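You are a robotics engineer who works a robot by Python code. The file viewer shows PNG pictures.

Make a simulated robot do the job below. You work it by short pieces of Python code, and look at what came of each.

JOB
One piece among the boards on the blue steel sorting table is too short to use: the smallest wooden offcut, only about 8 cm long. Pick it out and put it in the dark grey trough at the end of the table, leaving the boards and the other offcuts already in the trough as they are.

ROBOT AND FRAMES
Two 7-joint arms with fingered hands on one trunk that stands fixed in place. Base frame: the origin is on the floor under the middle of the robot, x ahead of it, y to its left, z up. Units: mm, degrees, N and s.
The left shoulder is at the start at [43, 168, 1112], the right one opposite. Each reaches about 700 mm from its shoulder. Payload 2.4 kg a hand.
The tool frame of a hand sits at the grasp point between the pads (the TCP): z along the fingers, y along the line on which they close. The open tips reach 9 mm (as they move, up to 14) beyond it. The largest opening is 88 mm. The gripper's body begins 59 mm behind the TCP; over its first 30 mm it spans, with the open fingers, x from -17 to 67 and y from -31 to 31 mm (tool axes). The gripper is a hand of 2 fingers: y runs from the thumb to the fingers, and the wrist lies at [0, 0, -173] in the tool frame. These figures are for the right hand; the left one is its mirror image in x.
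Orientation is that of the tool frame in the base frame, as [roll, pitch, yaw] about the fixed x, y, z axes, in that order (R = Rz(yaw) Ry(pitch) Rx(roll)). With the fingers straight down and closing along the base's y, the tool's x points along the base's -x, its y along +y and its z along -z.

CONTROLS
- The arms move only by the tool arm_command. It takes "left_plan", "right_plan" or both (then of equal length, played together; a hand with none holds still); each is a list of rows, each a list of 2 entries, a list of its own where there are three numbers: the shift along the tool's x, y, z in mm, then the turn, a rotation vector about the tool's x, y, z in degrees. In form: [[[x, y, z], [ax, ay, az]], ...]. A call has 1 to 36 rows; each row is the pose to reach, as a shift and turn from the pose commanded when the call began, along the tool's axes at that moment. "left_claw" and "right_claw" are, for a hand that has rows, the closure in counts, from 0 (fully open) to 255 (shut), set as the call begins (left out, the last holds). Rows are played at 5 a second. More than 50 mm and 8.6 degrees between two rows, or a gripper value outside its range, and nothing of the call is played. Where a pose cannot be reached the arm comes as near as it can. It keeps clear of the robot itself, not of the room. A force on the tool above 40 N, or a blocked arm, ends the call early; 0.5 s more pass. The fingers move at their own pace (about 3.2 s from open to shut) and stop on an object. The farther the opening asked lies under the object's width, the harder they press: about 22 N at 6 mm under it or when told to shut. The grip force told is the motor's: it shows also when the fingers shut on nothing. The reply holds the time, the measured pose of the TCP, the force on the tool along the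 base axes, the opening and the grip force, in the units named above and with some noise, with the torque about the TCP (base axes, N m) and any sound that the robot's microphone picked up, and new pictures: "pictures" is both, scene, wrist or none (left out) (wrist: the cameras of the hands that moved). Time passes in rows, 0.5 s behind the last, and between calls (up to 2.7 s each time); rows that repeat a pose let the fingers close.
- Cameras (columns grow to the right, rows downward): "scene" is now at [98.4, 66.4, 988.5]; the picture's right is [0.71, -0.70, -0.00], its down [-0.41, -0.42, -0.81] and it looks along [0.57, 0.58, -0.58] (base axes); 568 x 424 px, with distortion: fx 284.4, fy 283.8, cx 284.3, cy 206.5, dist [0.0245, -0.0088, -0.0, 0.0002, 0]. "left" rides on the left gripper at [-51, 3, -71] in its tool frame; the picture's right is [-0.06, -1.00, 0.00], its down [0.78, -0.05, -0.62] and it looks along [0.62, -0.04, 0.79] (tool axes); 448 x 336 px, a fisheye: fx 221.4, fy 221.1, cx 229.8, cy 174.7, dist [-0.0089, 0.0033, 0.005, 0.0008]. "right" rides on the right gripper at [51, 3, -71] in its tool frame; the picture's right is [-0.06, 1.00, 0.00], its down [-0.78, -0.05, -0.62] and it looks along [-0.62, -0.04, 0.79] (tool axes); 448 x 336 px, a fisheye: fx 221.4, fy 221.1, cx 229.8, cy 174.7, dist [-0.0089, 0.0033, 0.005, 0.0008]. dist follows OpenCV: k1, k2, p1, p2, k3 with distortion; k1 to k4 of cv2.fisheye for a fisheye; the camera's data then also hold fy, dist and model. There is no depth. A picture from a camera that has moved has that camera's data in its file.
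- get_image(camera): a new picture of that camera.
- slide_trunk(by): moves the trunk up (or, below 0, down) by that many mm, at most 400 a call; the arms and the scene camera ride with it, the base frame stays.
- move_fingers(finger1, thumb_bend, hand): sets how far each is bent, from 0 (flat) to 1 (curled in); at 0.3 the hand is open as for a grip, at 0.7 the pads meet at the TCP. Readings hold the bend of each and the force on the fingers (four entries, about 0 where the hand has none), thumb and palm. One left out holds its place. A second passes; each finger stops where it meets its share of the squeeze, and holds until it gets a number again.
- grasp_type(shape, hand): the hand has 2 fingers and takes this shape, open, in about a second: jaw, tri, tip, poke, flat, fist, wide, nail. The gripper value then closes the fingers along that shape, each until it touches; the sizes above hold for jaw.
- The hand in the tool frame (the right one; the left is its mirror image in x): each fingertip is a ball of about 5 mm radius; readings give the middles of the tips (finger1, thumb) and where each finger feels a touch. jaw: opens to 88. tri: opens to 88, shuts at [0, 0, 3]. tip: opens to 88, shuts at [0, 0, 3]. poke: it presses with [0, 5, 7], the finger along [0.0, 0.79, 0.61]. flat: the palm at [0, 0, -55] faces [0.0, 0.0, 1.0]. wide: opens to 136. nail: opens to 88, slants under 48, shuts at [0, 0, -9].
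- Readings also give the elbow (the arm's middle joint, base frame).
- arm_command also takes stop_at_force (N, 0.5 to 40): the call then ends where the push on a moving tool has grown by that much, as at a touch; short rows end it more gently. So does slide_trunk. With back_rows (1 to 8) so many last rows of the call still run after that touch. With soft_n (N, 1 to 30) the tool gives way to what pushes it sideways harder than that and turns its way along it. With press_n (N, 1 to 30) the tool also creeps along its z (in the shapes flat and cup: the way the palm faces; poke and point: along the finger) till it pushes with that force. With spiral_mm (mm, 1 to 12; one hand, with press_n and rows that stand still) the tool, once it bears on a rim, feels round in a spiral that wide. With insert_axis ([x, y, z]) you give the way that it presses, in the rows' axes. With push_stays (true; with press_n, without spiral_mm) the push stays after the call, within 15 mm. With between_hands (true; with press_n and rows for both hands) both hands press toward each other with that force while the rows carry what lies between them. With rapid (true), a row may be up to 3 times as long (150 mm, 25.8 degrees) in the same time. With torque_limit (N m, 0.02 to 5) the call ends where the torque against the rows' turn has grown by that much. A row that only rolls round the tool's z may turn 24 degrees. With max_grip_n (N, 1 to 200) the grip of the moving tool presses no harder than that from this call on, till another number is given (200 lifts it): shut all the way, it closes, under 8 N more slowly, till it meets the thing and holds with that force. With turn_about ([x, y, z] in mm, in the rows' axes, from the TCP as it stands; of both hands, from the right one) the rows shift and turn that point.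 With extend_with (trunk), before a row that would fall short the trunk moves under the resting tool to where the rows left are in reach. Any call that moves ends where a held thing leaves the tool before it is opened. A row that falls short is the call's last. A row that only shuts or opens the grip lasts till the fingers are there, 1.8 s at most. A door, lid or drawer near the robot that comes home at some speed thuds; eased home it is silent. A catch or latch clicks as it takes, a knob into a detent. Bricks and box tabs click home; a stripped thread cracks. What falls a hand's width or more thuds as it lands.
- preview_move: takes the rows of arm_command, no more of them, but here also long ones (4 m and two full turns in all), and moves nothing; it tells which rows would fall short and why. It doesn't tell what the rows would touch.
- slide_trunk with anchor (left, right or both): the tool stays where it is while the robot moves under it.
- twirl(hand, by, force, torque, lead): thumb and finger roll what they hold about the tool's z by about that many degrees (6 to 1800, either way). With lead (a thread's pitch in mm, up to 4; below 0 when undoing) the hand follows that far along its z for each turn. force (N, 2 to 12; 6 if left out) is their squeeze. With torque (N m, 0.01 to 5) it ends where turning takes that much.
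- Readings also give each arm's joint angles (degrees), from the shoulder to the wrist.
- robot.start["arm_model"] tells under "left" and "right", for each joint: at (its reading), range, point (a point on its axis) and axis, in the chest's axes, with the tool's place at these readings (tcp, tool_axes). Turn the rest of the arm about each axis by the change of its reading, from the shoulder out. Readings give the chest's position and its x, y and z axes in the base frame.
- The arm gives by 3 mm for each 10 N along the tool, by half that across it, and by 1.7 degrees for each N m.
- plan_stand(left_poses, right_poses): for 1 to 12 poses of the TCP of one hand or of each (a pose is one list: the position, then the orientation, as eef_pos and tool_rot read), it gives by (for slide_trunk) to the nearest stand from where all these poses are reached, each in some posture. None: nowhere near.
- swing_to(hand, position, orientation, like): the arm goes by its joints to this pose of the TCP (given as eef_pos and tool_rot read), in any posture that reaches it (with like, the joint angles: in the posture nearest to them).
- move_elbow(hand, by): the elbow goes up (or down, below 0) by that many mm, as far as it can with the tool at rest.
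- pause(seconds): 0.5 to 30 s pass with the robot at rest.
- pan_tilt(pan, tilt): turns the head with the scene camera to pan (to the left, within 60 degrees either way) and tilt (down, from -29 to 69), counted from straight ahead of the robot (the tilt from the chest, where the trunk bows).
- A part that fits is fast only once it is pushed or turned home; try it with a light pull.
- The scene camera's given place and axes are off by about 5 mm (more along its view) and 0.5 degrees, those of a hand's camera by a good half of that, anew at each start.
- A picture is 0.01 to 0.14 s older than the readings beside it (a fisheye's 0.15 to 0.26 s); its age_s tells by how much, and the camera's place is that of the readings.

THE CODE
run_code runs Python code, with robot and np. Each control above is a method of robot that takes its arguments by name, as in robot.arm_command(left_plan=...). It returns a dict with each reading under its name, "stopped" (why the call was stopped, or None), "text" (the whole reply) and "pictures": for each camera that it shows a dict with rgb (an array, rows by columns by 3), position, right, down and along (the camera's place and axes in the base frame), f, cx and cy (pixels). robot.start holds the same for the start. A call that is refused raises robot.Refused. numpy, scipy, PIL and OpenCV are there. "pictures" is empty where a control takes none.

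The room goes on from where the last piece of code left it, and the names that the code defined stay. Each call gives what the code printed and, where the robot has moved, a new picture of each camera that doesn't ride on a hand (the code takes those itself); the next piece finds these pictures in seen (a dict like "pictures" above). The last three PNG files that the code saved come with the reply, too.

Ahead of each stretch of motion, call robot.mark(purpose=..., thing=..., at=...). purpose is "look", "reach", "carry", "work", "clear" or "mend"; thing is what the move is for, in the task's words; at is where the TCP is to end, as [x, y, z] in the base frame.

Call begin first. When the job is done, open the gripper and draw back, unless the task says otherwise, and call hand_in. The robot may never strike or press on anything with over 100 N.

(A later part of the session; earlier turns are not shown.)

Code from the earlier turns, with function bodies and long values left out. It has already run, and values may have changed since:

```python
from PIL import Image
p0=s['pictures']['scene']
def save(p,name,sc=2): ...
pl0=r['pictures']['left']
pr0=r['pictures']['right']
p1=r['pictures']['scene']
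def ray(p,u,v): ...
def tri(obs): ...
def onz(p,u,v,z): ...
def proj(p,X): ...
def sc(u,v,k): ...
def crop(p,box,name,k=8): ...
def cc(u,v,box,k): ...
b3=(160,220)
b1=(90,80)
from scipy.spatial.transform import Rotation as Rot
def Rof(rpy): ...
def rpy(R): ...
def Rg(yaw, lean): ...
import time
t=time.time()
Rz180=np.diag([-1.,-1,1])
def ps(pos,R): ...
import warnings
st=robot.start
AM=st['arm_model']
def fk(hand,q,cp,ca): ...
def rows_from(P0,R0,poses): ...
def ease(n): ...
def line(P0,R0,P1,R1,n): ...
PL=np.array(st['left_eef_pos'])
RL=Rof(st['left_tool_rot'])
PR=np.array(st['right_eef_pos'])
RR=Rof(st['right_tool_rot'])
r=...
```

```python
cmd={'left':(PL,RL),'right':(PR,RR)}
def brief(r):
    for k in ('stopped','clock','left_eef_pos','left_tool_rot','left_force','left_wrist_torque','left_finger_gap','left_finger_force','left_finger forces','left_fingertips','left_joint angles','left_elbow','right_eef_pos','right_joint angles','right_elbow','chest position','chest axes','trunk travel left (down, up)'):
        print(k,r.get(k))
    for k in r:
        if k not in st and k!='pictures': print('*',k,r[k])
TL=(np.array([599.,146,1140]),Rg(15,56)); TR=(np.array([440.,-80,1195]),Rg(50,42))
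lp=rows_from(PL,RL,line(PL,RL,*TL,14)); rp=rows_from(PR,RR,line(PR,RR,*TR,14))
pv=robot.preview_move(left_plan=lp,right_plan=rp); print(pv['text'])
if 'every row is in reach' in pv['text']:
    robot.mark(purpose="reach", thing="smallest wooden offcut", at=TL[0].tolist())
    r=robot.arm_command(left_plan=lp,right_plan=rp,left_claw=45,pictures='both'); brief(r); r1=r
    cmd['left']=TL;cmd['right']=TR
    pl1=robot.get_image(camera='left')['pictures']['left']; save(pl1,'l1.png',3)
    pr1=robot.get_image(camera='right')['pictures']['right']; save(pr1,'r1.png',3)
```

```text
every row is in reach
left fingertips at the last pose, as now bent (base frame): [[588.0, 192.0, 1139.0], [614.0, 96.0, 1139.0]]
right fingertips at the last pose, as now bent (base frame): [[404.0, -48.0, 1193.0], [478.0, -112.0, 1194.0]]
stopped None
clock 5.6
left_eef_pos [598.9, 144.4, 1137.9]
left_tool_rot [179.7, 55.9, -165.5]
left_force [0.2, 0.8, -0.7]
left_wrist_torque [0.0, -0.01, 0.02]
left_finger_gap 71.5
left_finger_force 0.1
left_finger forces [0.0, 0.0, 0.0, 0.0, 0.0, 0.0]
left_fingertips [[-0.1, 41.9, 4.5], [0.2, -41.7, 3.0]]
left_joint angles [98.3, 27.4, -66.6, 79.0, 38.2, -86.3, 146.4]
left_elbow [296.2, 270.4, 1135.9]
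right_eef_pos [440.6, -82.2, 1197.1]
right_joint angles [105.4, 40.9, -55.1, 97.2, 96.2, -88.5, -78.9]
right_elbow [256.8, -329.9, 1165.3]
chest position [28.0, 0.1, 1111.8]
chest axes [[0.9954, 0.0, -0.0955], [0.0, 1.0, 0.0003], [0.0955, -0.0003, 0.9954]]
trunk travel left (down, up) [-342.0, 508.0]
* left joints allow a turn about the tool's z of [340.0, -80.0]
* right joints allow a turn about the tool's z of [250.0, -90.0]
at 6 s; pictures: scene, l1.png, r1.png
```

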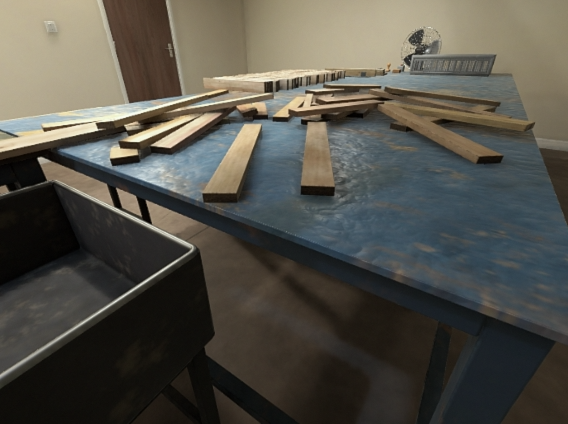

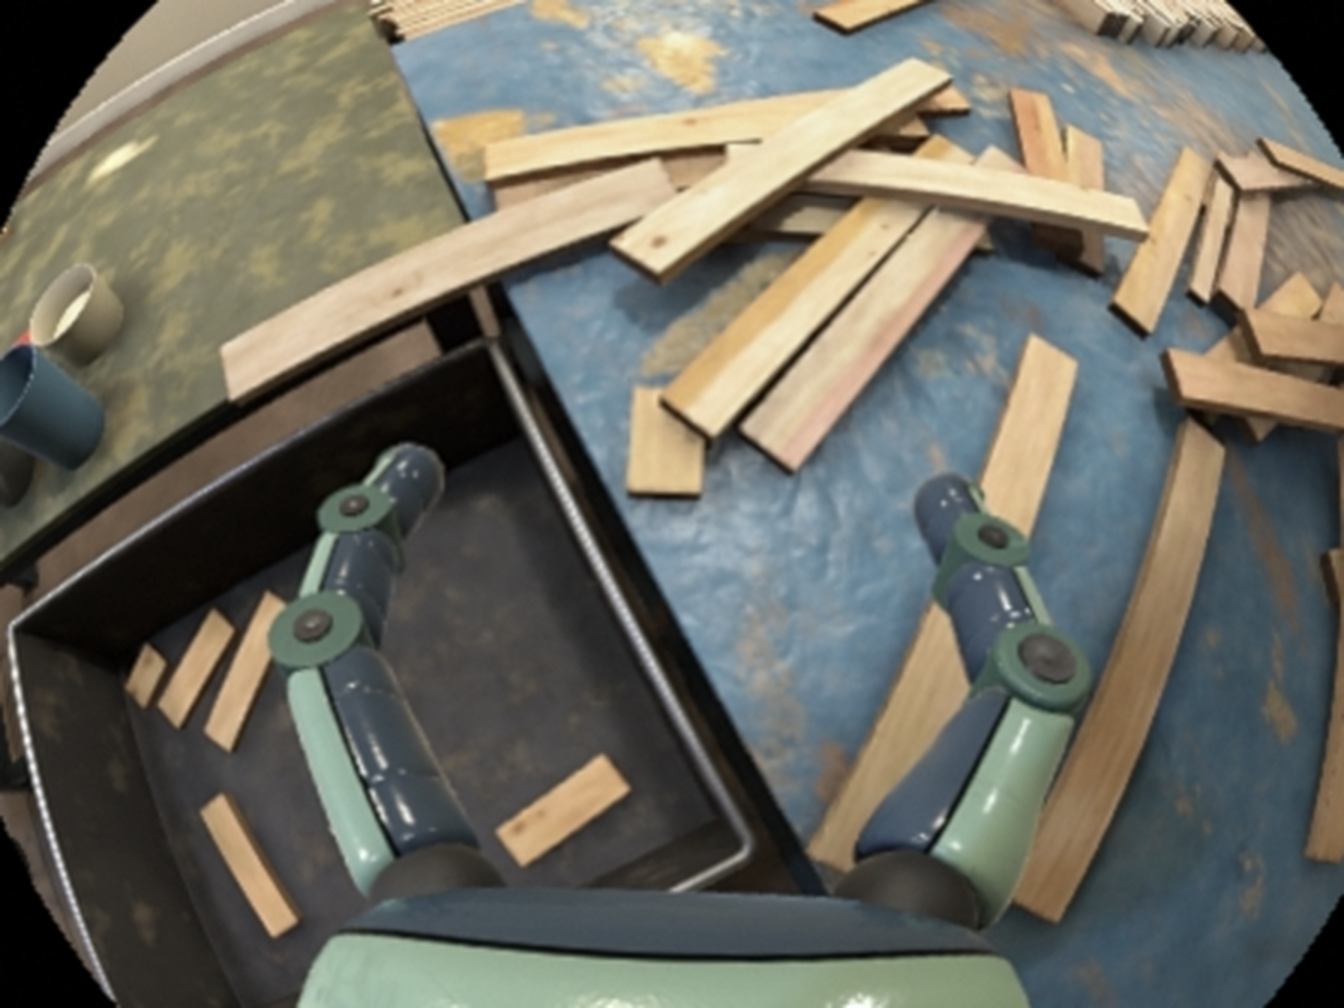

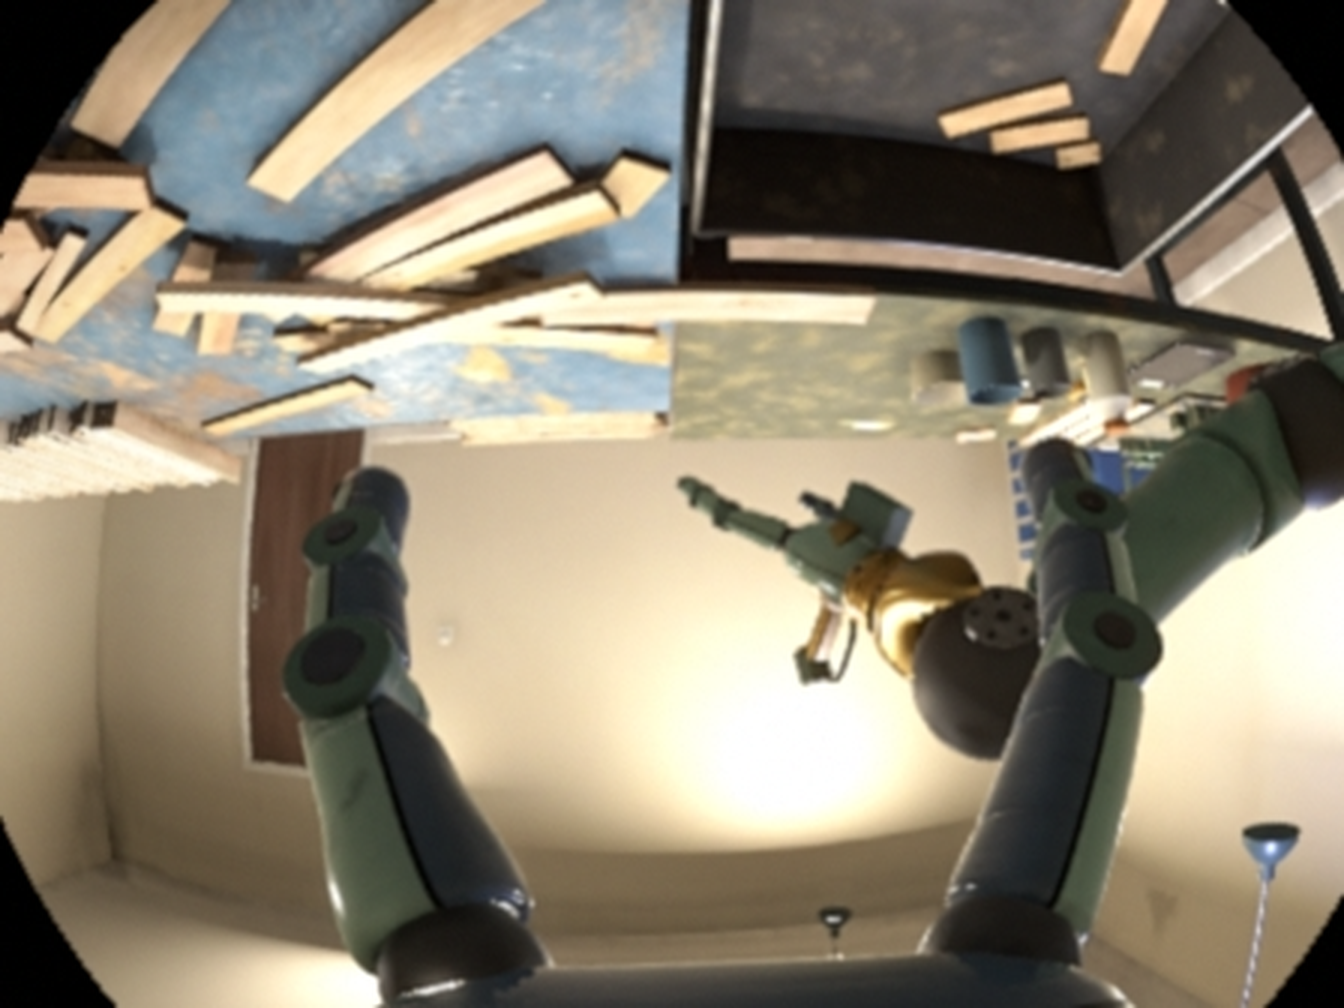

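```python
def avgpic(cam,n=6):
    ps_=[robot.get_image(camera=cam)['pictures'][cam] for i in range(n)]
    p=dict(ps_[-1]); p['rgb']=np.mean([q['rgb'].astype(float) for q in ps_],0).round().astype(np.uint8)
    for k in ('position','right','down','along'): p[k]=np.mean([q[k] for q in ps_],0)
    return p
pl1=avgpic('left');pr1=avgpic('right');p2=avgpic('scene')
print(pl1['position'],pr1['position'],p2['position'])
from PIL import ImageDraw
def overlay(p,box,k,name,pts=(),lines=()):
    im=Image.fromarray(p['rgb']).crop(box); im=im.resize((im.width*k,im.height*k),Image.BICUBIC); d=ImageDraw.Draw(im)
    f=lambda X:(proj(p,X)-np.array(box[:2])+.5)*k-.5
    for lab,X in pts:
        u,v=f(X)[0]; d.ellipse([u-3,v-3,u+3,v+3],outline='red'); d.text((u+4,v),lab,fill='red')
    for L in lines:
        L=np.array(L,float); Q=np.concatenate([np.linspace(L[i],L[i+1],10) for i in range(len(L)-1)])
        d.line([tuple(x) for x in f(Q)],fill='red')
    im.save(name)
P=np.array(r1['left_eef_pos']);R=Rof(r1['left_tool_rot'])
pts=[(str(t),P+R@np.array(t)) for t in [(0,42,4),(0,-42,3),(0,0,-59),(0,0,-90),(0,0,-173),(-51,3,-71),(17,31,-59),(17,-31,-59),(50,0,-90),(50,0,-120)]]
overlay(pr1,(210,130,380,260),8,'c1.png',pts)
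crop(pl1,(190,105,290,180),'c2.png',12)
crop(pr1,(160,30,240,90),'c3.png',14)
```

```text
[ 569.5  141.2 1220.6] [ 383.7 -144.3 1217. ] [128.  -20.  999.2]
at 6 s; pictures: c1.png, c2.png, c3.png
```

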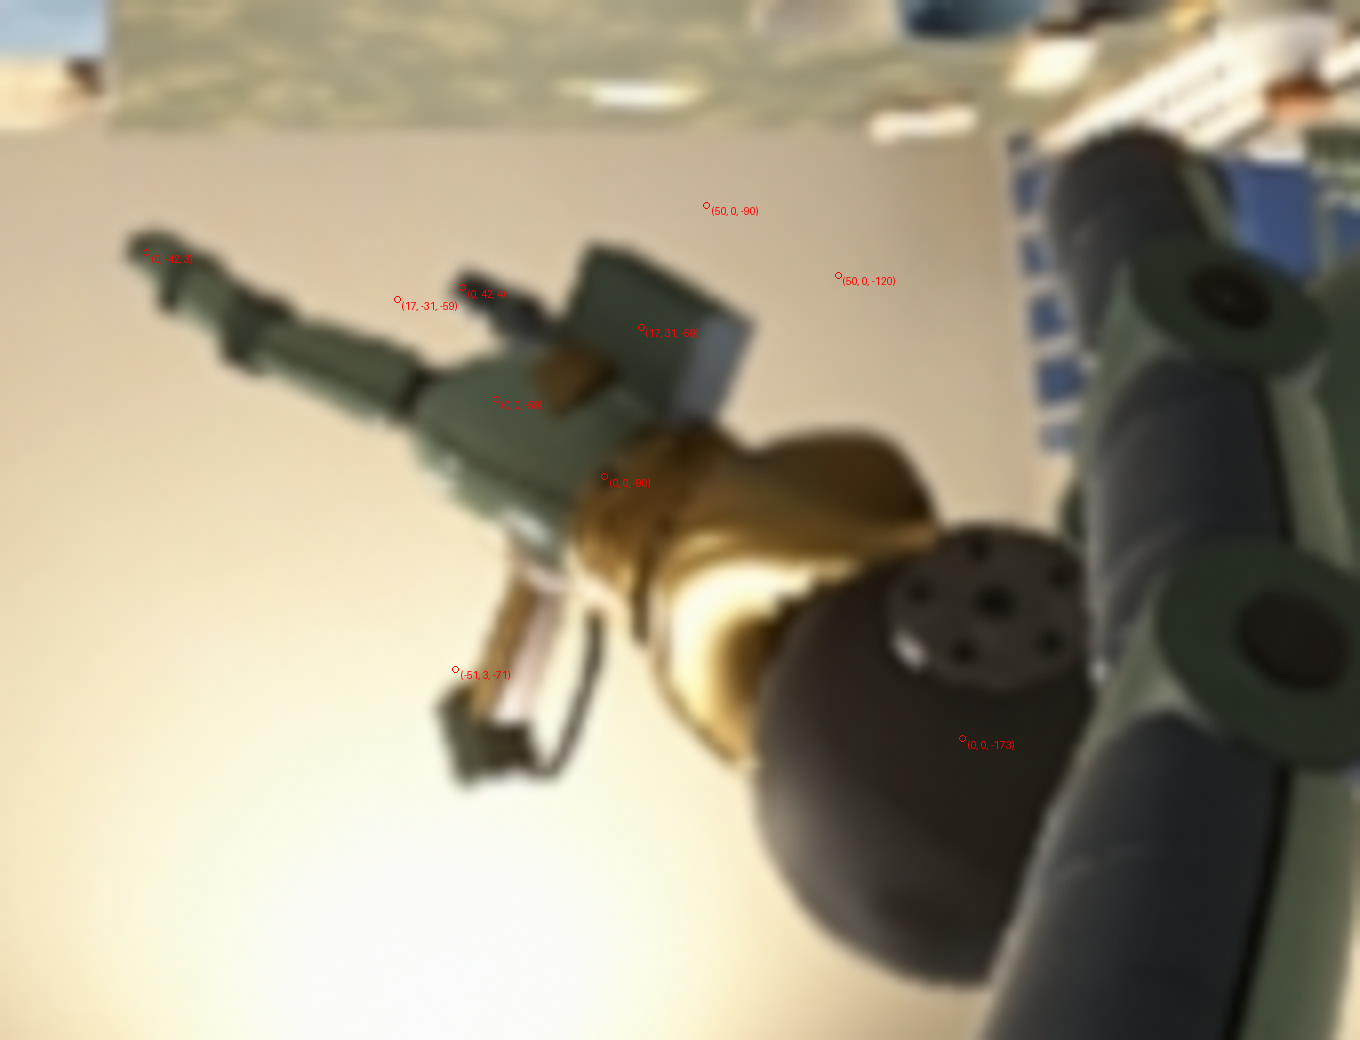

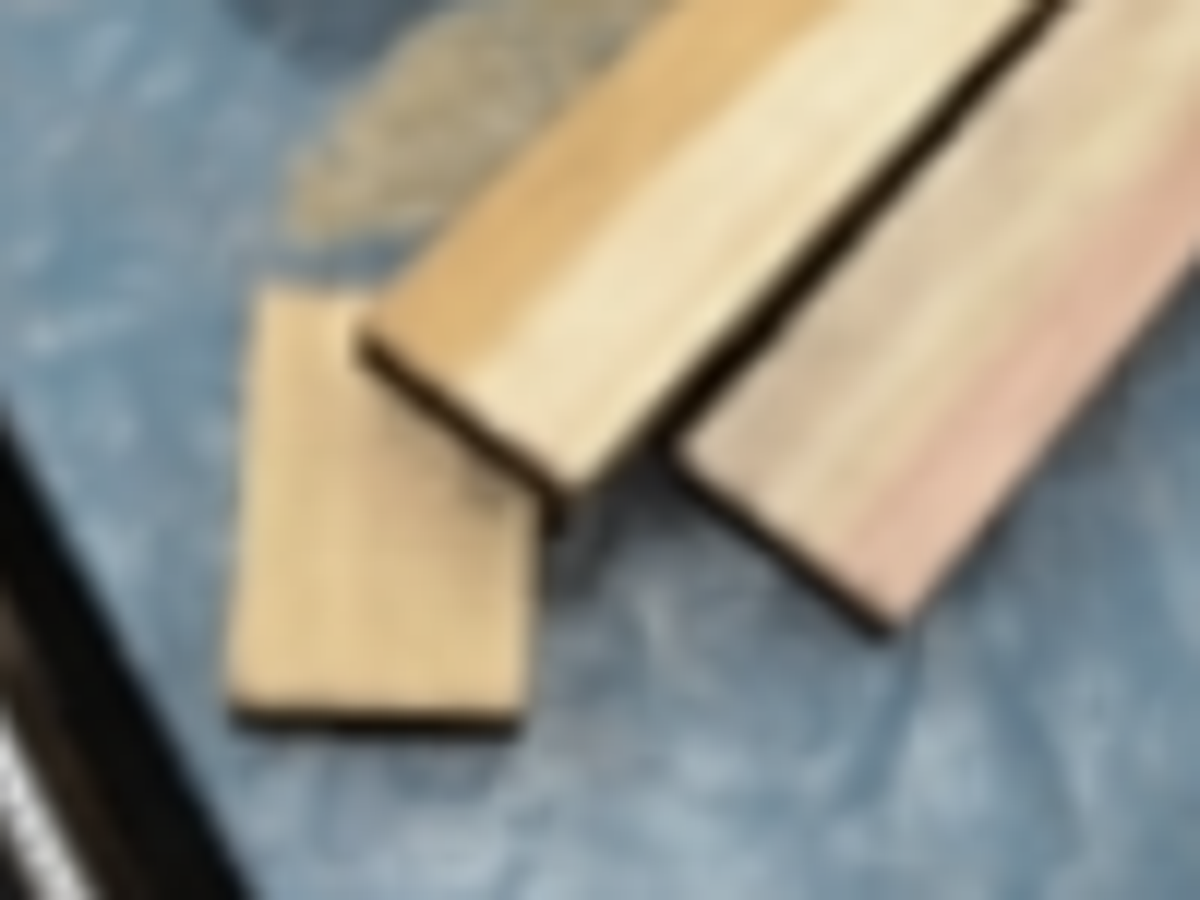

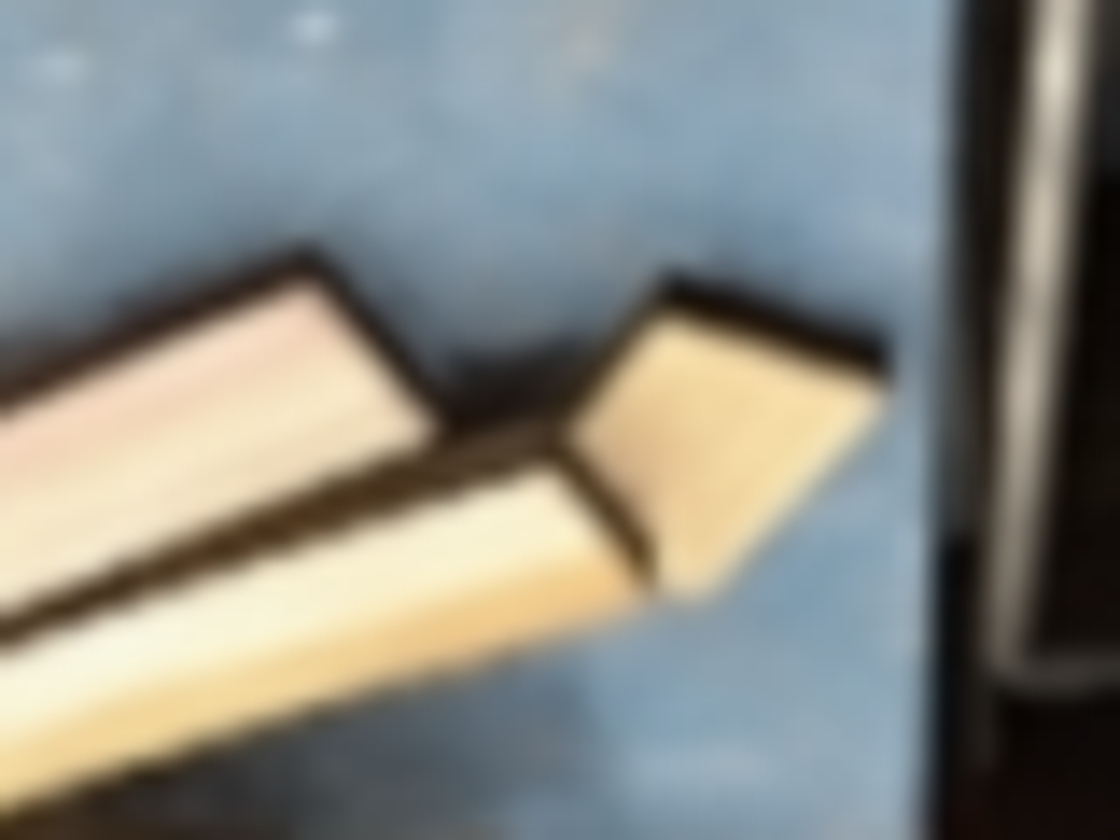

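```python
bl=(190,105);br=(160,30);b0=(448,50)
F={
'nl':[(pl1,*cc(226,697,bl,12)),(pr1,*cc(893,396,br,14)),(p1,*cc(148,557,b1,7)),(p0,*cc(257,606,b0,10)),(pr0,*cc(1027,150,b3,7))],
'nr':[(pl1,*cc(527,706,bl,12)),(pr1,*cc(659,311,br,14)),(p1,*cc(349,530,b1,7)),(p0,*cc(591,650,b0,10)),(pr0,*cc(876,188,b3,7))],
'fl':[(pl1,*cc(254,287,bl,12)),(pr1,*cc(704,606,br,14)),(p1,*cc(154,477,b1,7)),(p0,*cc(286,497,b0,10)),(pr0,*cc(1038,270,b3,7))],
'nlb':[(pl1,*cc(230,728,bl,12)),(pr1,*cc(888,338,br,14)),(p1,*cc(165,605,b1,7)),(p0,*cc(240,686,b0,10)),(pr0,*cc(1017,116,b3,7))],
'nrb':[(pl1,*cc(520,740,bl,12)),(pr1,*cc(668,265,br,14)),(p1,*cc(356,576,b1,7)),(p0,*cc(557,729,b0,10)),(pr0,*cc(870,152,b3,7))],
'Bl':[(pl1,*cc(362,322,bl,12)),(pr1,*cc(648,600,br,14)),(p1,*cc(208,433,b1,7)),(p0,*cc(428,445,b0,10)),(pr0,*cc(988,294,b3,7))],
'Br':[(pl1,*cc(575,490,bl,12)),(pr1,*cc(548,461,br,14)),(p1,*cc(356,443,b1,7)),(p0,*cc(668,514,b0,10)),(pr0,*cc(878,279,b3,7))],
'Pl':[(pl1,*cc(675,447,bl,12)),(pr1,*cc(440,427,br,14)),(p1,*cc(428,466,b1,7)),(p0,*cc(762,580,b0,10)),(pr0,*cc(822,277,b3,7))],
'Pr':[(pl1,*cc(900,627,bl,12)),(pr1,*cc(310,277,br,14)),(p1,*cc(573,484,b1,7)),(p0,*cc(1035,675,b0,10)),(pr0,*cc(697,250,b3,7))]}
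for k,o in F.items(): print(k,tri(o),'| hands',tri(o[:2]),'| l+scene',tri([o[0],o[2],o[3]]))
print('rim near-right',tri([(pl1,*sc(748,850,3)),(p1,*sc(590,748,3)),(p0,*sc(1053,487,2))]))
print('rim far-right',tri([(pl1,*sc(491,340,3)),(p0,*sc(806,234,2)),(p1,*sc(160,545,3)),(pr1,*sc(696,234,3))]))
print('rim far-left',tri([(pl1,*sc(12,628,3)),(p0,*sc(324,236,2)),(pr1,*sc(1122,272,3))]))
print('offcut5',tri([(pl1,*sc(604,753,3)),(pr0,*sc(568,231,2))]),tri([(pl1,*sc(496,829,3)),(pr0,*sc(635,150,2)),(pl0,*sc(516,11,2))]),tri([(pl1,*sc(523,867,3)),(pr0,*sc(620,137,2)),(pl0,*sc(545,35,2))]))
print([onz(pl1,*sc(u,v,3),580)[:2].tolist() for u,v in [(604,753),(631,791),(523,867),(496,829)]])
print('floor corner',tri([(pl1,*sc(523,436,3)),(p0,*sc(779,358,2)),(p1,*sc(243,746,3))]))
```

```text
nl (array([704.8, 200.9, 822.9]), [4.7, 5.0, 6.8, 4.8, 5.3]) | hands (array([711.1, 207.9, 809.1]), [1.2, 1.2]) | l+scene (array([708.5, 200.3, 824. ]), [4.8, 5.8, 2.8])
nr (array([718. , 153.3, 822.6]), [5.9, 6.5, 6.9, 5.2, 5.6]) | hands (array([726.2, 160.1, 805. ]), [1.2, 1.2]) | l+scene (array([721.8, 152.7, 823.9]), [6.1, 5.8, 2.8])
fl (array([776.9, 219.5, 825.6]), [4.7, 4.3, 7.2, 3.9, 5.1]) | hands (array([785. , 227.2, 812.4]), [0.7, 0.7]) | l+scene (array([780. , 218.8, 826.2]), [5.5, 5.9, 2.4])
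nlb (array([704.6, 199.9, 809.1]), [5.4, 5.6, 6.6, 5.0, 5.7]) | hands (array([711.8, 208. , 792.7]), [1.1, 1.1]) | l+scene (array([708.4, 199.3, 810.1]), [5.6, 5.5, 2.7])
nrb (array([716.8, 153.5, 809.6]), [5.6, 5.5, 6.3, 5.1, 5.4]) | hands (array([723.9, 160. , 794.1]), [1.3, 1.3]) | l+scene (array([720.6, 152.8, 810.6]), [6.0, 5.1, 2.8])
Bl (array([768.5, 197.8, 839.5]), [4.7, 4.3, 6.0, 5.0, 5.1]) | hands (array([777. , 204.7, 826.1]), [0.4, 0.4]) | l+scene (array([771. , 197.3, 841.1]), [5.0, 5.5, 2.7])
Br (array([750.1, 155.4, 838.5]), [5.8, 6.0, 7.8, 5.2, 6.2]) | hands (array([759.5, 162.2, 821.7]), [0.8, 0.8]) | l+scene (array([753.4, 154.6, 840.1]), [6.5, 6.5, 2.7])
Pl (array([768. , 141.4, 826. ]), [7.1, 6.3, 7.5, 5.9, 5.3]) | hands (array([778.7, 149.1, 808. ]), [1.6, 1.6]) | l+scene (array([772.4, 140.8, 827.3]), [7.4, 6.3, 3.4])
Pr (array([750.4,  98. , 822.6]), [6.4, 6.0, 7.3, 6.1, 6.1]) | hands (array([759.6, 102.9, 805.7]), [1.0, 1.0]) | l+scene (array([753.9,  97.1, 824.3]), [7.0, 6.1, 3.4])
rim near-right (array([502.6,  45.3, 736.3]), [7.7, 6.2, 2.7])
rim far-right (array([828.8, 373.9, 742.5]), [3.5, 4.5, 4.5, 5.1])
rim far-left (array([388.6, 820.8, 738.6]), [8.1, 3.4, 9.4])
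offcut5 (array([529.8, 186.5, 558.2]), [2.2, 2.2]) (array([415.4, 266.2, 558.1]), [4.6, 4.2, 6.0]) (array([392.2, 232. , 583.8]), [10.0, 8.9, 9.8])
[[531.9, 183.0], [504.4, 147.8], [397.4, 224.2], [424.7, 260.1]]
floor corner (array([824.7, 371.2, 561.2]), [5.8, 5.8, 7.3])
at 6 s; pictures: none, as the robot has not moved
```

```python
robot.mark(purpose="reach", thing="smallest wooden offcut", at=[599,146,900])
r=robot.slide_trunk(by=-240); brief(r); r2=r; print(r['right_tool_rot'],r['right_force'])
pl2=avgpic('left');pr2=avgpic('right')
save(pl2,'l2.png',3);save(pr2,'r2.png',3)
```

```text
stopped None
clock 9.2
left_eef_pos [599.1, 143.9, 900.7]
left_tool_rot [179.7, 56.1, -165.6]
left_force [-0.2, 1.2, -0.6]
left_wrist_torque [-0.03, 0.0, 0.02]
left_finger_gap 71.5
left_finger_force 0.0
left_finger forces [0.0, 0.0, 0.0, 0.0, 0.0, 0.0]
left_fingertips [[-0.1, 41.9, 4.5], [0.2, -41.7, 3.0]]
left_joint angles [84.5, 9.4, -22.6, 94.3, 2.2, -107.4, 118.8]
left_elbow [348.6, 202.2, 794.5]
right_eef_pos [439.5, -82.4, 957.9]
right_joint angles [105.2, 36.2, -35.1, 108.4, 91.0, -102.7, -69.6]
right_elbow [314.5, -315.8, 886.2]
chest position [72.2, -0.0, 873.4]
chest axes [[0.9604, 0.0002, -0.2785], [0.0, 1.0, 0.0005], [0.2785, -0.0005, 0.9604]]
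trunk travel left (down, up) [-102.0, 748.0]
[179.9, 42.0, -130.1] [-0.5, 0.0, 0.3]
at 9 s; pictures: scene, l2.png, r2.png
```

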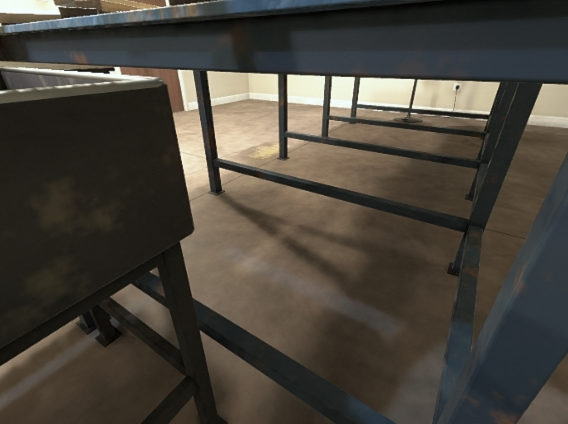

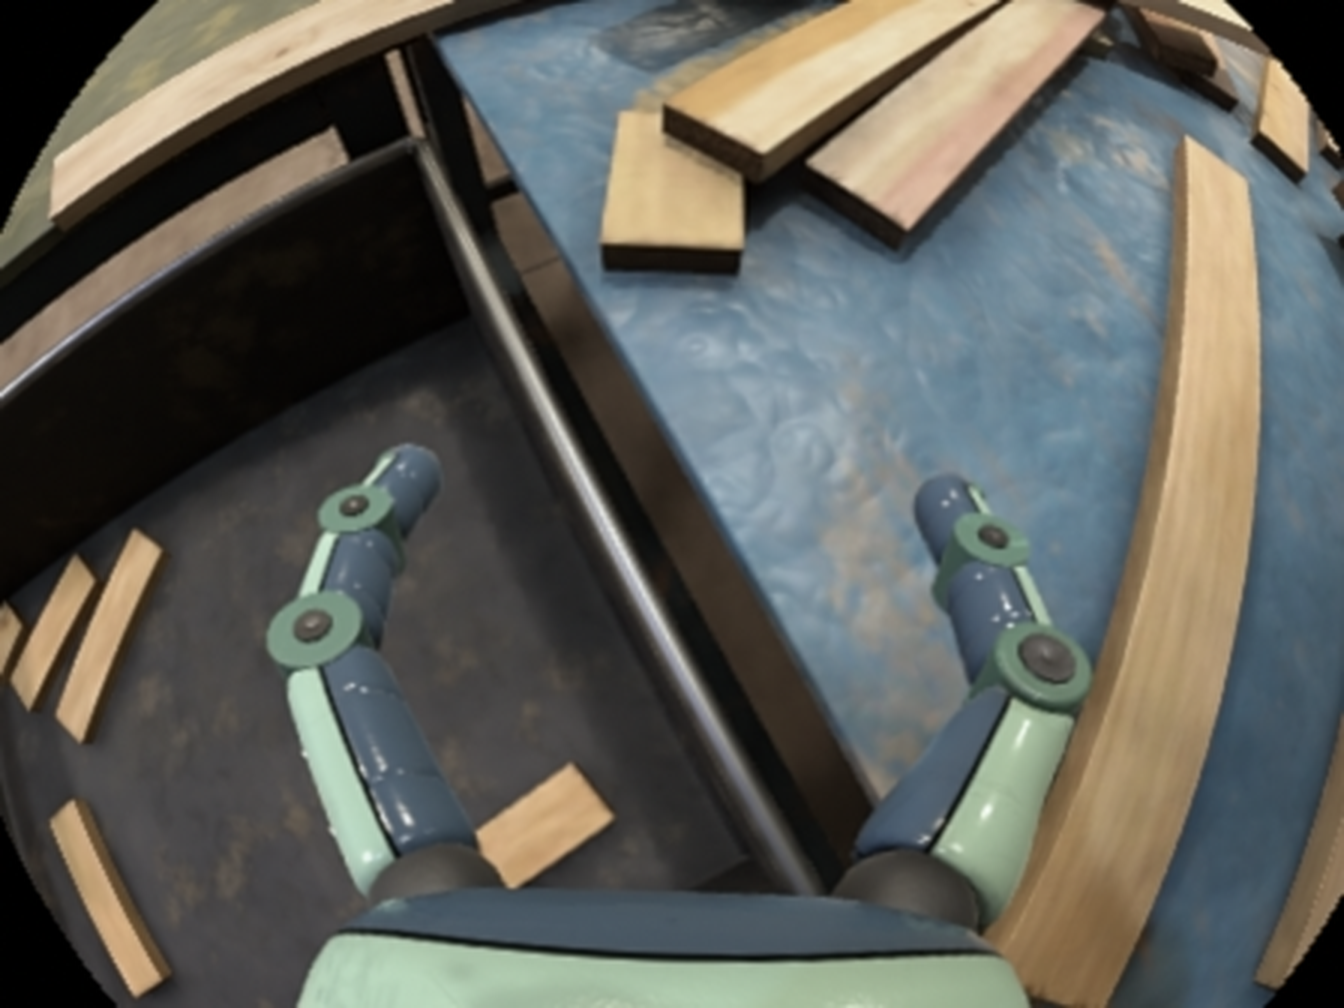

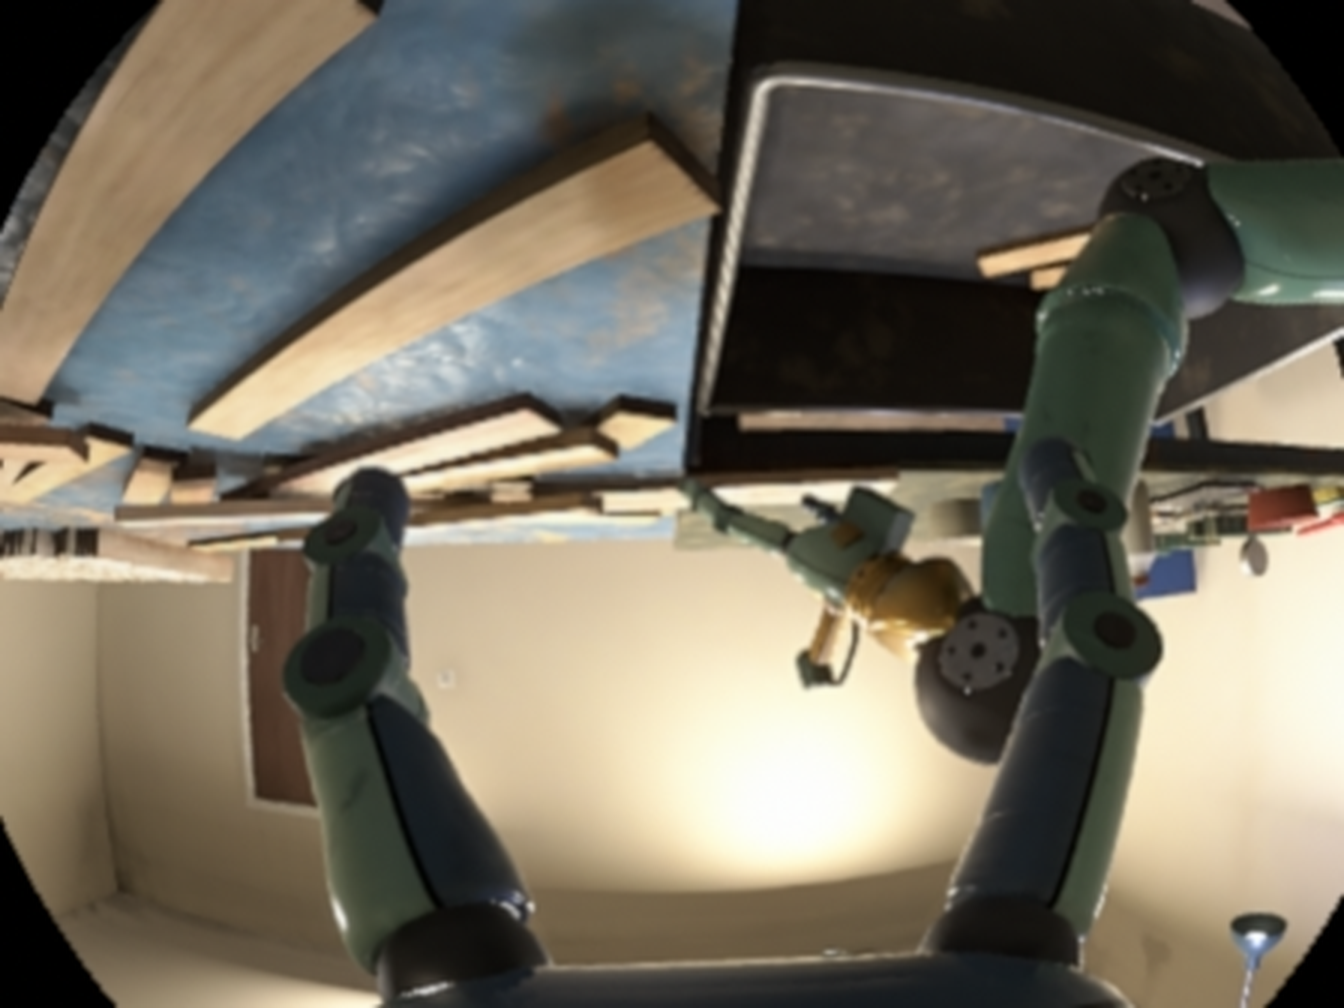

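```python
print(r2['text'][-600:])
_,_,pts,_=fk('left',r2['left_joint angles'],r2['chest position'],r2['chest axes']);print(pts.round(0))
overlay(pr2,(340,20,448,130),10,'c1.png',[('elbow',r2['left_elbow']),('e-40',np.array(r2['left_elbow'])-[0,0,40])],[[(502,45,738),(54,495,738)]])
crop(pl2,(185,20,315,105),'c2.png',10)
crop(pr2,(165,120,235,165),'c3.png',16)
def ikstep(hand,q,P,R,cp,ca,W=None):
    q=np.array(q,float)
    for it in range(30):
        p,Rr,pts,axs=fk(hand,q,cp,ca)
        e=np.r_[(P-p)/1000,Rot.from_matrix(R@Rr.T).as_rotvec()*.3]
        if np.linalg.norm(e)<1e-5:break
        J=np.array([np.r_[np.cross(a,p-o)/1000,a*.3] for a,o in zip(axs,pts)]).T
        q+=np.degrees(J.T@np.linalg.solve(J@J.T+1e-5*np.eye(6),e))
    return q,pts
for h,(P0,R0),T in (('left',(PL,RL),TL),('right',(PR,RR),TR)):
    q=st[h+'_joint angles']
    for P,R in line(P0,R0,*T,40): q,pts=ikstep(h,q,P,R,st['chest position'],st['chest axes'])
    print(h,q.round(1),pts[3].round(),r1[h+'_joint angles'],r1[h+'_elbow'])
```

```text
tool_rot: [179.9, 42.0, -130.1]
right_force: [-0.5, 0.0, 0.3]
right_wrist_torque: [0.0, -0.01, -0.03]
right_finger_gap: 88.0
right_finger_force: 0.0
right_shape: jaw
right_bend: [0.3, 0.3]
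right_finger forces: [0.0, 0.2, 0.0, 0.1, 0.1, 0.1]
right_fingertips: [[0.4, 48.9, 3.8], [0.3, -49.9, 3.2]]
right_joint angles: [105.2, 36.2, -35.1, 108.4, 91.0, -102.7, -69.6]
right_elbow: [314.5, -315.8, 886.2]
trunk travel left (down, up): [-102.0, 748.0]
chest position: [72.2, -0.0, 873.4]
chest axes: [[0.9604, 0.0002, -0.2785], [0.0, 1.0, 0.0005], [0.2785, -0.0005, 0.9604]]
head pan, tilt: [-12.1, 28.0]
[[  88.  102.  869.]
 [  88.  166.  869.]
 [ 162.  179.  840.]
 [ 347.  200.  795.]
 [ 399.  172.  855.]
 [ 455.  105. 1001.]
 [ 499.  117.  971.]]
left [ 91.4  23.5 -54.8  77.3  29.4 -89.3 139.9] [ 299.  254. 1110.] [98.3, 27.4, -66.6, 79.0, 38.2, -86.3, 146.4] [296.2, 270.4, 1135.9]
right [ 94.4  33.2 -39.   96.7  85.9 -99.3 -79.3] [ 278. -302. 1130.] [105.4, 40.9, -55.1, 97.2, 96.2, -88.5, -78.9] [256.8, -329.9, 1165.3]
at 9 s; pictures: c1.png, c2.png, c3.png
```

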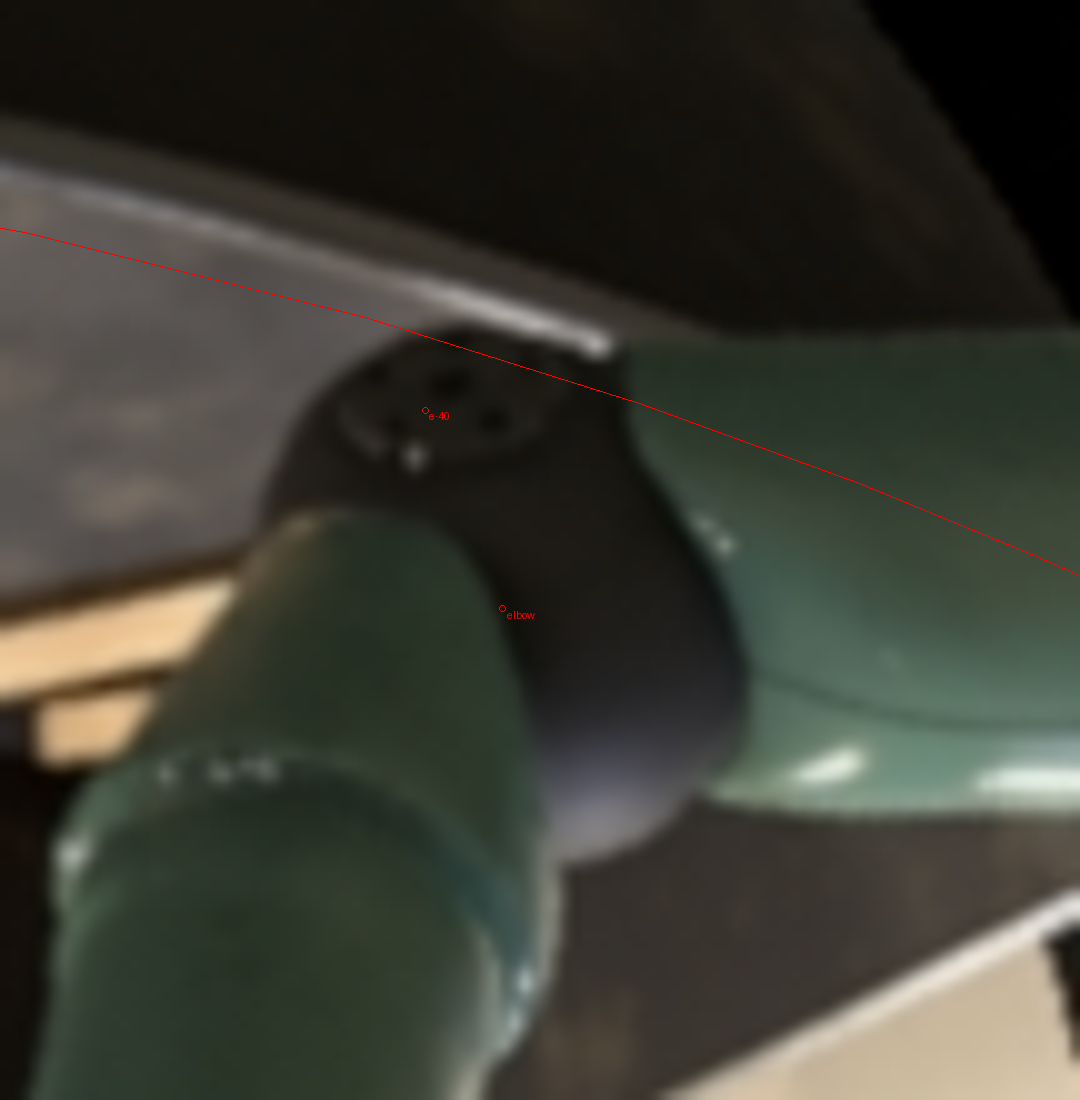

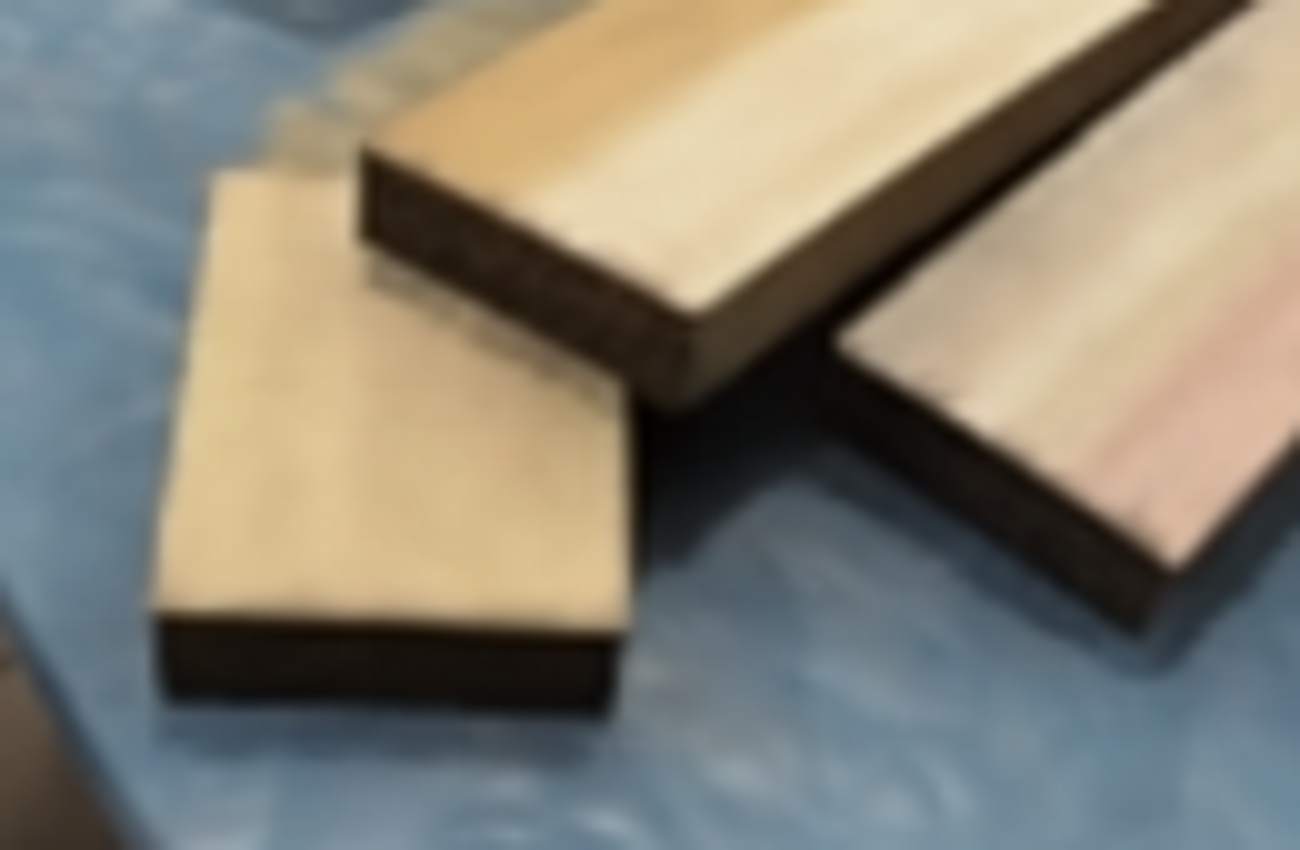

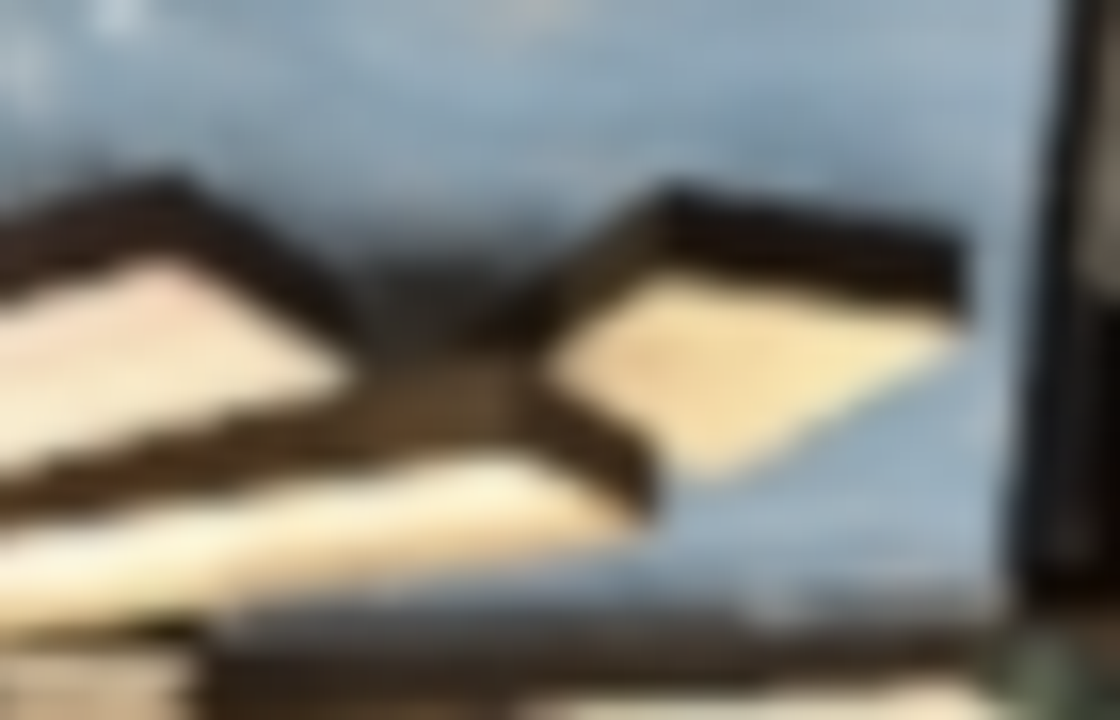

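```python
bl2=(185,20);br2=(165,120)
add={'nl':((150,610),(972,328)),'nr':((633,634),(662,272)),'fl':((212,170),(715,490)),'nlb':((163,702),(966,228)),'nrb':((613,720),(668,178)),
'Bl':((360,143),(655,535)),'Br':((694,317),(518,446)),'Pl':((830,343),(365,375)),'Pr':((1178,573),(168,252))}
G={k:list(v) for k,v in F.items()}
for k,(a,b) in add.items(): G[k]+=[(pl2,*cc(*a,bl2,10)),(pr2,*cc(*b,br2,16))]
for k in add: print(k,tri([G[k][0],G[k][5]]),tri([G[k][1],G[k][6]]),tri([G[k][i] for i in (0,1,5,6)]))
G['rimNR']=[(pl1,*sc(748,850,3)),(p1,*sc(590,748,3)),(p0,*sc(1053,487,2)),(pr2,*sc(760,76,3)),(pr0,*sc(461,279,2))]
G['rimFR']=[(pl1,*sc(491,340,3)),(p0,*sc(806,234,2)),(p1,*sc(160,545,3)),(pr1,*sc(696,234,3)),(pl2,*sc(417,143,3)),(pr2,*sc(703,412,3))]
G['rimFL']=[(pl1,*sc(12,628,3)),(p0,*sc(324,236,2)),(pr1,*sc(1122,272,3))]
G['rimNL']=[(p0,*sc(52,484,2)),(pl0,*sc(290,341,2))]
G['o5a']=[(pl1,*sc(604,753,3)),(pr0,*sc(568,231,2)),(pl2,*sc(573,762,3))]
G['o5b']=[(pl1,*sc(631,791,3)),(pr0,*sc(542,211,2)),(pl2,*sc(615,818,3))]
G['oB1']=[(pl1,*sc(230,752,3)),(pl2,*sc(82,744,3)),(pr1,*sc(1066,83,3)),(pr0,*sc(833,142,2)),(p0,*sc(433,426,2))]
G['oB2']=[(pl1,*sc(268,591,3)),(pl2,*sc(133,529,3)),(pr1,*sc(948,139,3)),(pr0,*sc(815,260,2)),(p0,*sc(537,362,2)),(pr2,*sc(985,279,3))]
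G['oA']=[(p0,*sc(360,449,2)),(pl0,*sc(237,122,2)),(pr0,*sc(853,88,2)),(pl1,*sc(200,812,3)),(pl2,*sc(50,823,3)),(pr1,*sc(1128,75,3))]
G['bfl']=[(p1,*sc(735,375,3)),(pr0,*sc(401,575,2)),(pl1,*sc(1031,334,3)),(pl2,*sc(1186,135,3)),(pr1,*sc(286,203,3)),(pr2,*sc(238,440,3))]
G['bfr']=[(p1,*sc(787,375,3)),(pr0,*sc(368,573,2)),(pl1,*sc(1078,362,3)),(pl2,*sc(1247,181,3)),(pr1,*sc(247,184,3)),(pr2,*sc(188,426,3))]
G['bnl']=[(p1,*sc(611,583,3)),(pr0,*sc(432,353,2)),(pr2,*sc(720,209,3))]
G['bnr']=[(p1,*sc(714,584,3)),(pr0,*sc(369,346,2)),(pr2,*sc(650,138,3))]
camof={id(p0):0,id(p1):0,id(pl0):1,id(pl1):1,id(pl2):1,id(pr0):2,id(pr1):2,id(pr2):2}
def corr(p,x):
    A=np.stack([p['right'],p['down'],p['along']],1);q=dict(p);q['position']=p['position']+A@x[:3]
    B=A@Rot.from_rotvec(np.radians(x[3:])).as_matrix();q['right'],q['down'],q['along']=B.T;return q
def tipw(r,h,i): return np.array(r[h+'_eef_pos'])+Rof(r[h+'_tool_rot'])@np.array(r[h+'_fingertips'][i])
print('tips proj',[((proj(p,tipw(r2,h,i))[0]+.5)*3-.5).round() for p,h in ((pl2,'left'),(pr2,'right'),(pr2,'left')) for i in (0,1)])
from scipy.optimize import least_squares
keys=list(G)
def res(x):
    out=[];cs={}
    for j,k in enumerate(keys):
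        for p,u,v in G[k]:
            if id(p) not in cs: c=camof[id(p)];cs[id(p)]=corr(p,x[6*c:6*c+6])
            out+=list((proj(cs[id(p)],x[18+3*j:21+3*j])[0]-[u,v])/0.6)
    sig=np.array([5,5,8,.5,.5,.5]+[3,3,4,.3,.3,.3]*2)
    return np.r_[out,x[:18]/sig]
x0=np.r_[np.zeros(18),np.concatenate([tri(G[k])[0] for k in keys])]
sol=least_squares(res,x0,loss='soft_l1',x_scale='jac');X=sol.x
print(X[:18].reshape(3,6).round(2),np.sqrt(np.mean(sol.fun**2)))
W={k:X[18+3*j:21+3*j] for j,k in enumerate(keys)}
for k in W: print(k,W[k].round(1))
```

```text
nl (array([713.3, 207.3, 806.5]), [0.5, 0.5]) (array([708.7, 205.7, 811.4]), [0.9, 0.9]) (array([710.5, 206.7, 810.4]), [1.2, 1.7, 1.2, 0.4])
nr (array([727.3, 158.9, 805.2]), [0.6, 0.6]) (array([719.7, 155.6, 811.4]), [0.1, 0.1]) (array([724.3, 158.8, 808.6]), [1.6, 1.8, 0.9, 0.9])
fl (array([788.3, 227.8, 807.6]), [0.1, 0.1]) (array([782.3, 223.8, 815.2]), [1.4, 1.4]) (array([784.7, 226.3, 812.8]), [0.8, 1.2, 1.9, 2.0])
nlb (array([713.7, 207.2, 790.5]), [0.7, 0.7]) (array([708.4, 204.7, 796.4]), [0.8, 0.8]) (array([710.8, 206.4, 794.8]), [1.2, 1.6, 1.3, 0.5])
nrb (array([725.9, 159. , 791.9]), [0.4, 0.4]) (array([720.7, 158.2, 796.7]), [0.4, 0.4]) (array([723. , 159.1, 795.6]), [1.5, 1.4, 0.9, 0.4])
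Bl (array([778.7, 205.2, 823.5]), [0.3, 0.3]) (array([775. , 202.9, 827.9]), [0.3, 0.3]) (array([776.6, 204.5, 826.4]), [0.6, 0.3, 1.2, 0.9])
Br (array([759.1, 161.7, 824.2]), [0.1, 0.1]) (array([753.3, 157.9, 827.4]), [0.1, 0.1]) (array([758. , 161.5, 824.8]), [0.8, 1.7, 0.3, 0.8])
Pl (array([780.1, 148. , 808.5]), [0.3, 0.3]) (array([770.2, 143.8, 815.2]), [0.5, 0.5]) (array([776.5, 148. , 811.6]), [1.7, 2.3, 0.5, 1.0])
Pr (array([759.8, 102.5, 807.4]), [0.0, 0.0]) (array([753.9,  99.2, 811.2]), [0.8, 0.8]) (array([758.9, 102.4, 808. ]), [0.6, 1.9, 0.3, 1.2])
tips proj [array([404., 458.]), array([977., 495.]), array([1027.,  471.]), array([356., 507.]), array([801., 504.]), array([684., 492.])]
[[-4.75  8.72  4.02 -0.26 -0.47  0.11]
 [ 0.69 -1.36 -3.1   0.19 -0.11 -0.09]
 [-0.81 -2.94  4.86 -0.21 -0.17 -0.35]] 0.6041956567710617
nl [715.6 208.3 808.7]
nr [728.4 159.2 808.9]
fl [791.2 228.8 810.4]
nlb [714.9 207.2 794.6]
nrb [727.1 159.4 795.6]
Bl [782.1 206.4 825.3]
Br [762.9 162.3 824.8]
Pl [781.2 147.9 812.1]
Pr [762.7 102.7 809. ]
rimNR [503.5  48.4 722.4]
rimFR [846.2 391.6 722.8]
rimFL [388.6 847.7 722.3]
rimNL [ 43.9 504.3 722.8]
o5a [532.2 185.7 549.9]
o5b [504.6 149.4 548.5]
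oB1 [365.4 596.9 548.9]
oB2 [560.1 619.  552.4]
oA [276.9 614.5 552.4]
bfl [959.1 -70.1 810.4]
bfr [ 947.2 -118.2  810.9]
bnl [518.6  26.8 809.7]
bnr [508.2 -21.8 809.8]
at 9 s; pictures: none, as the robot has not moved
```

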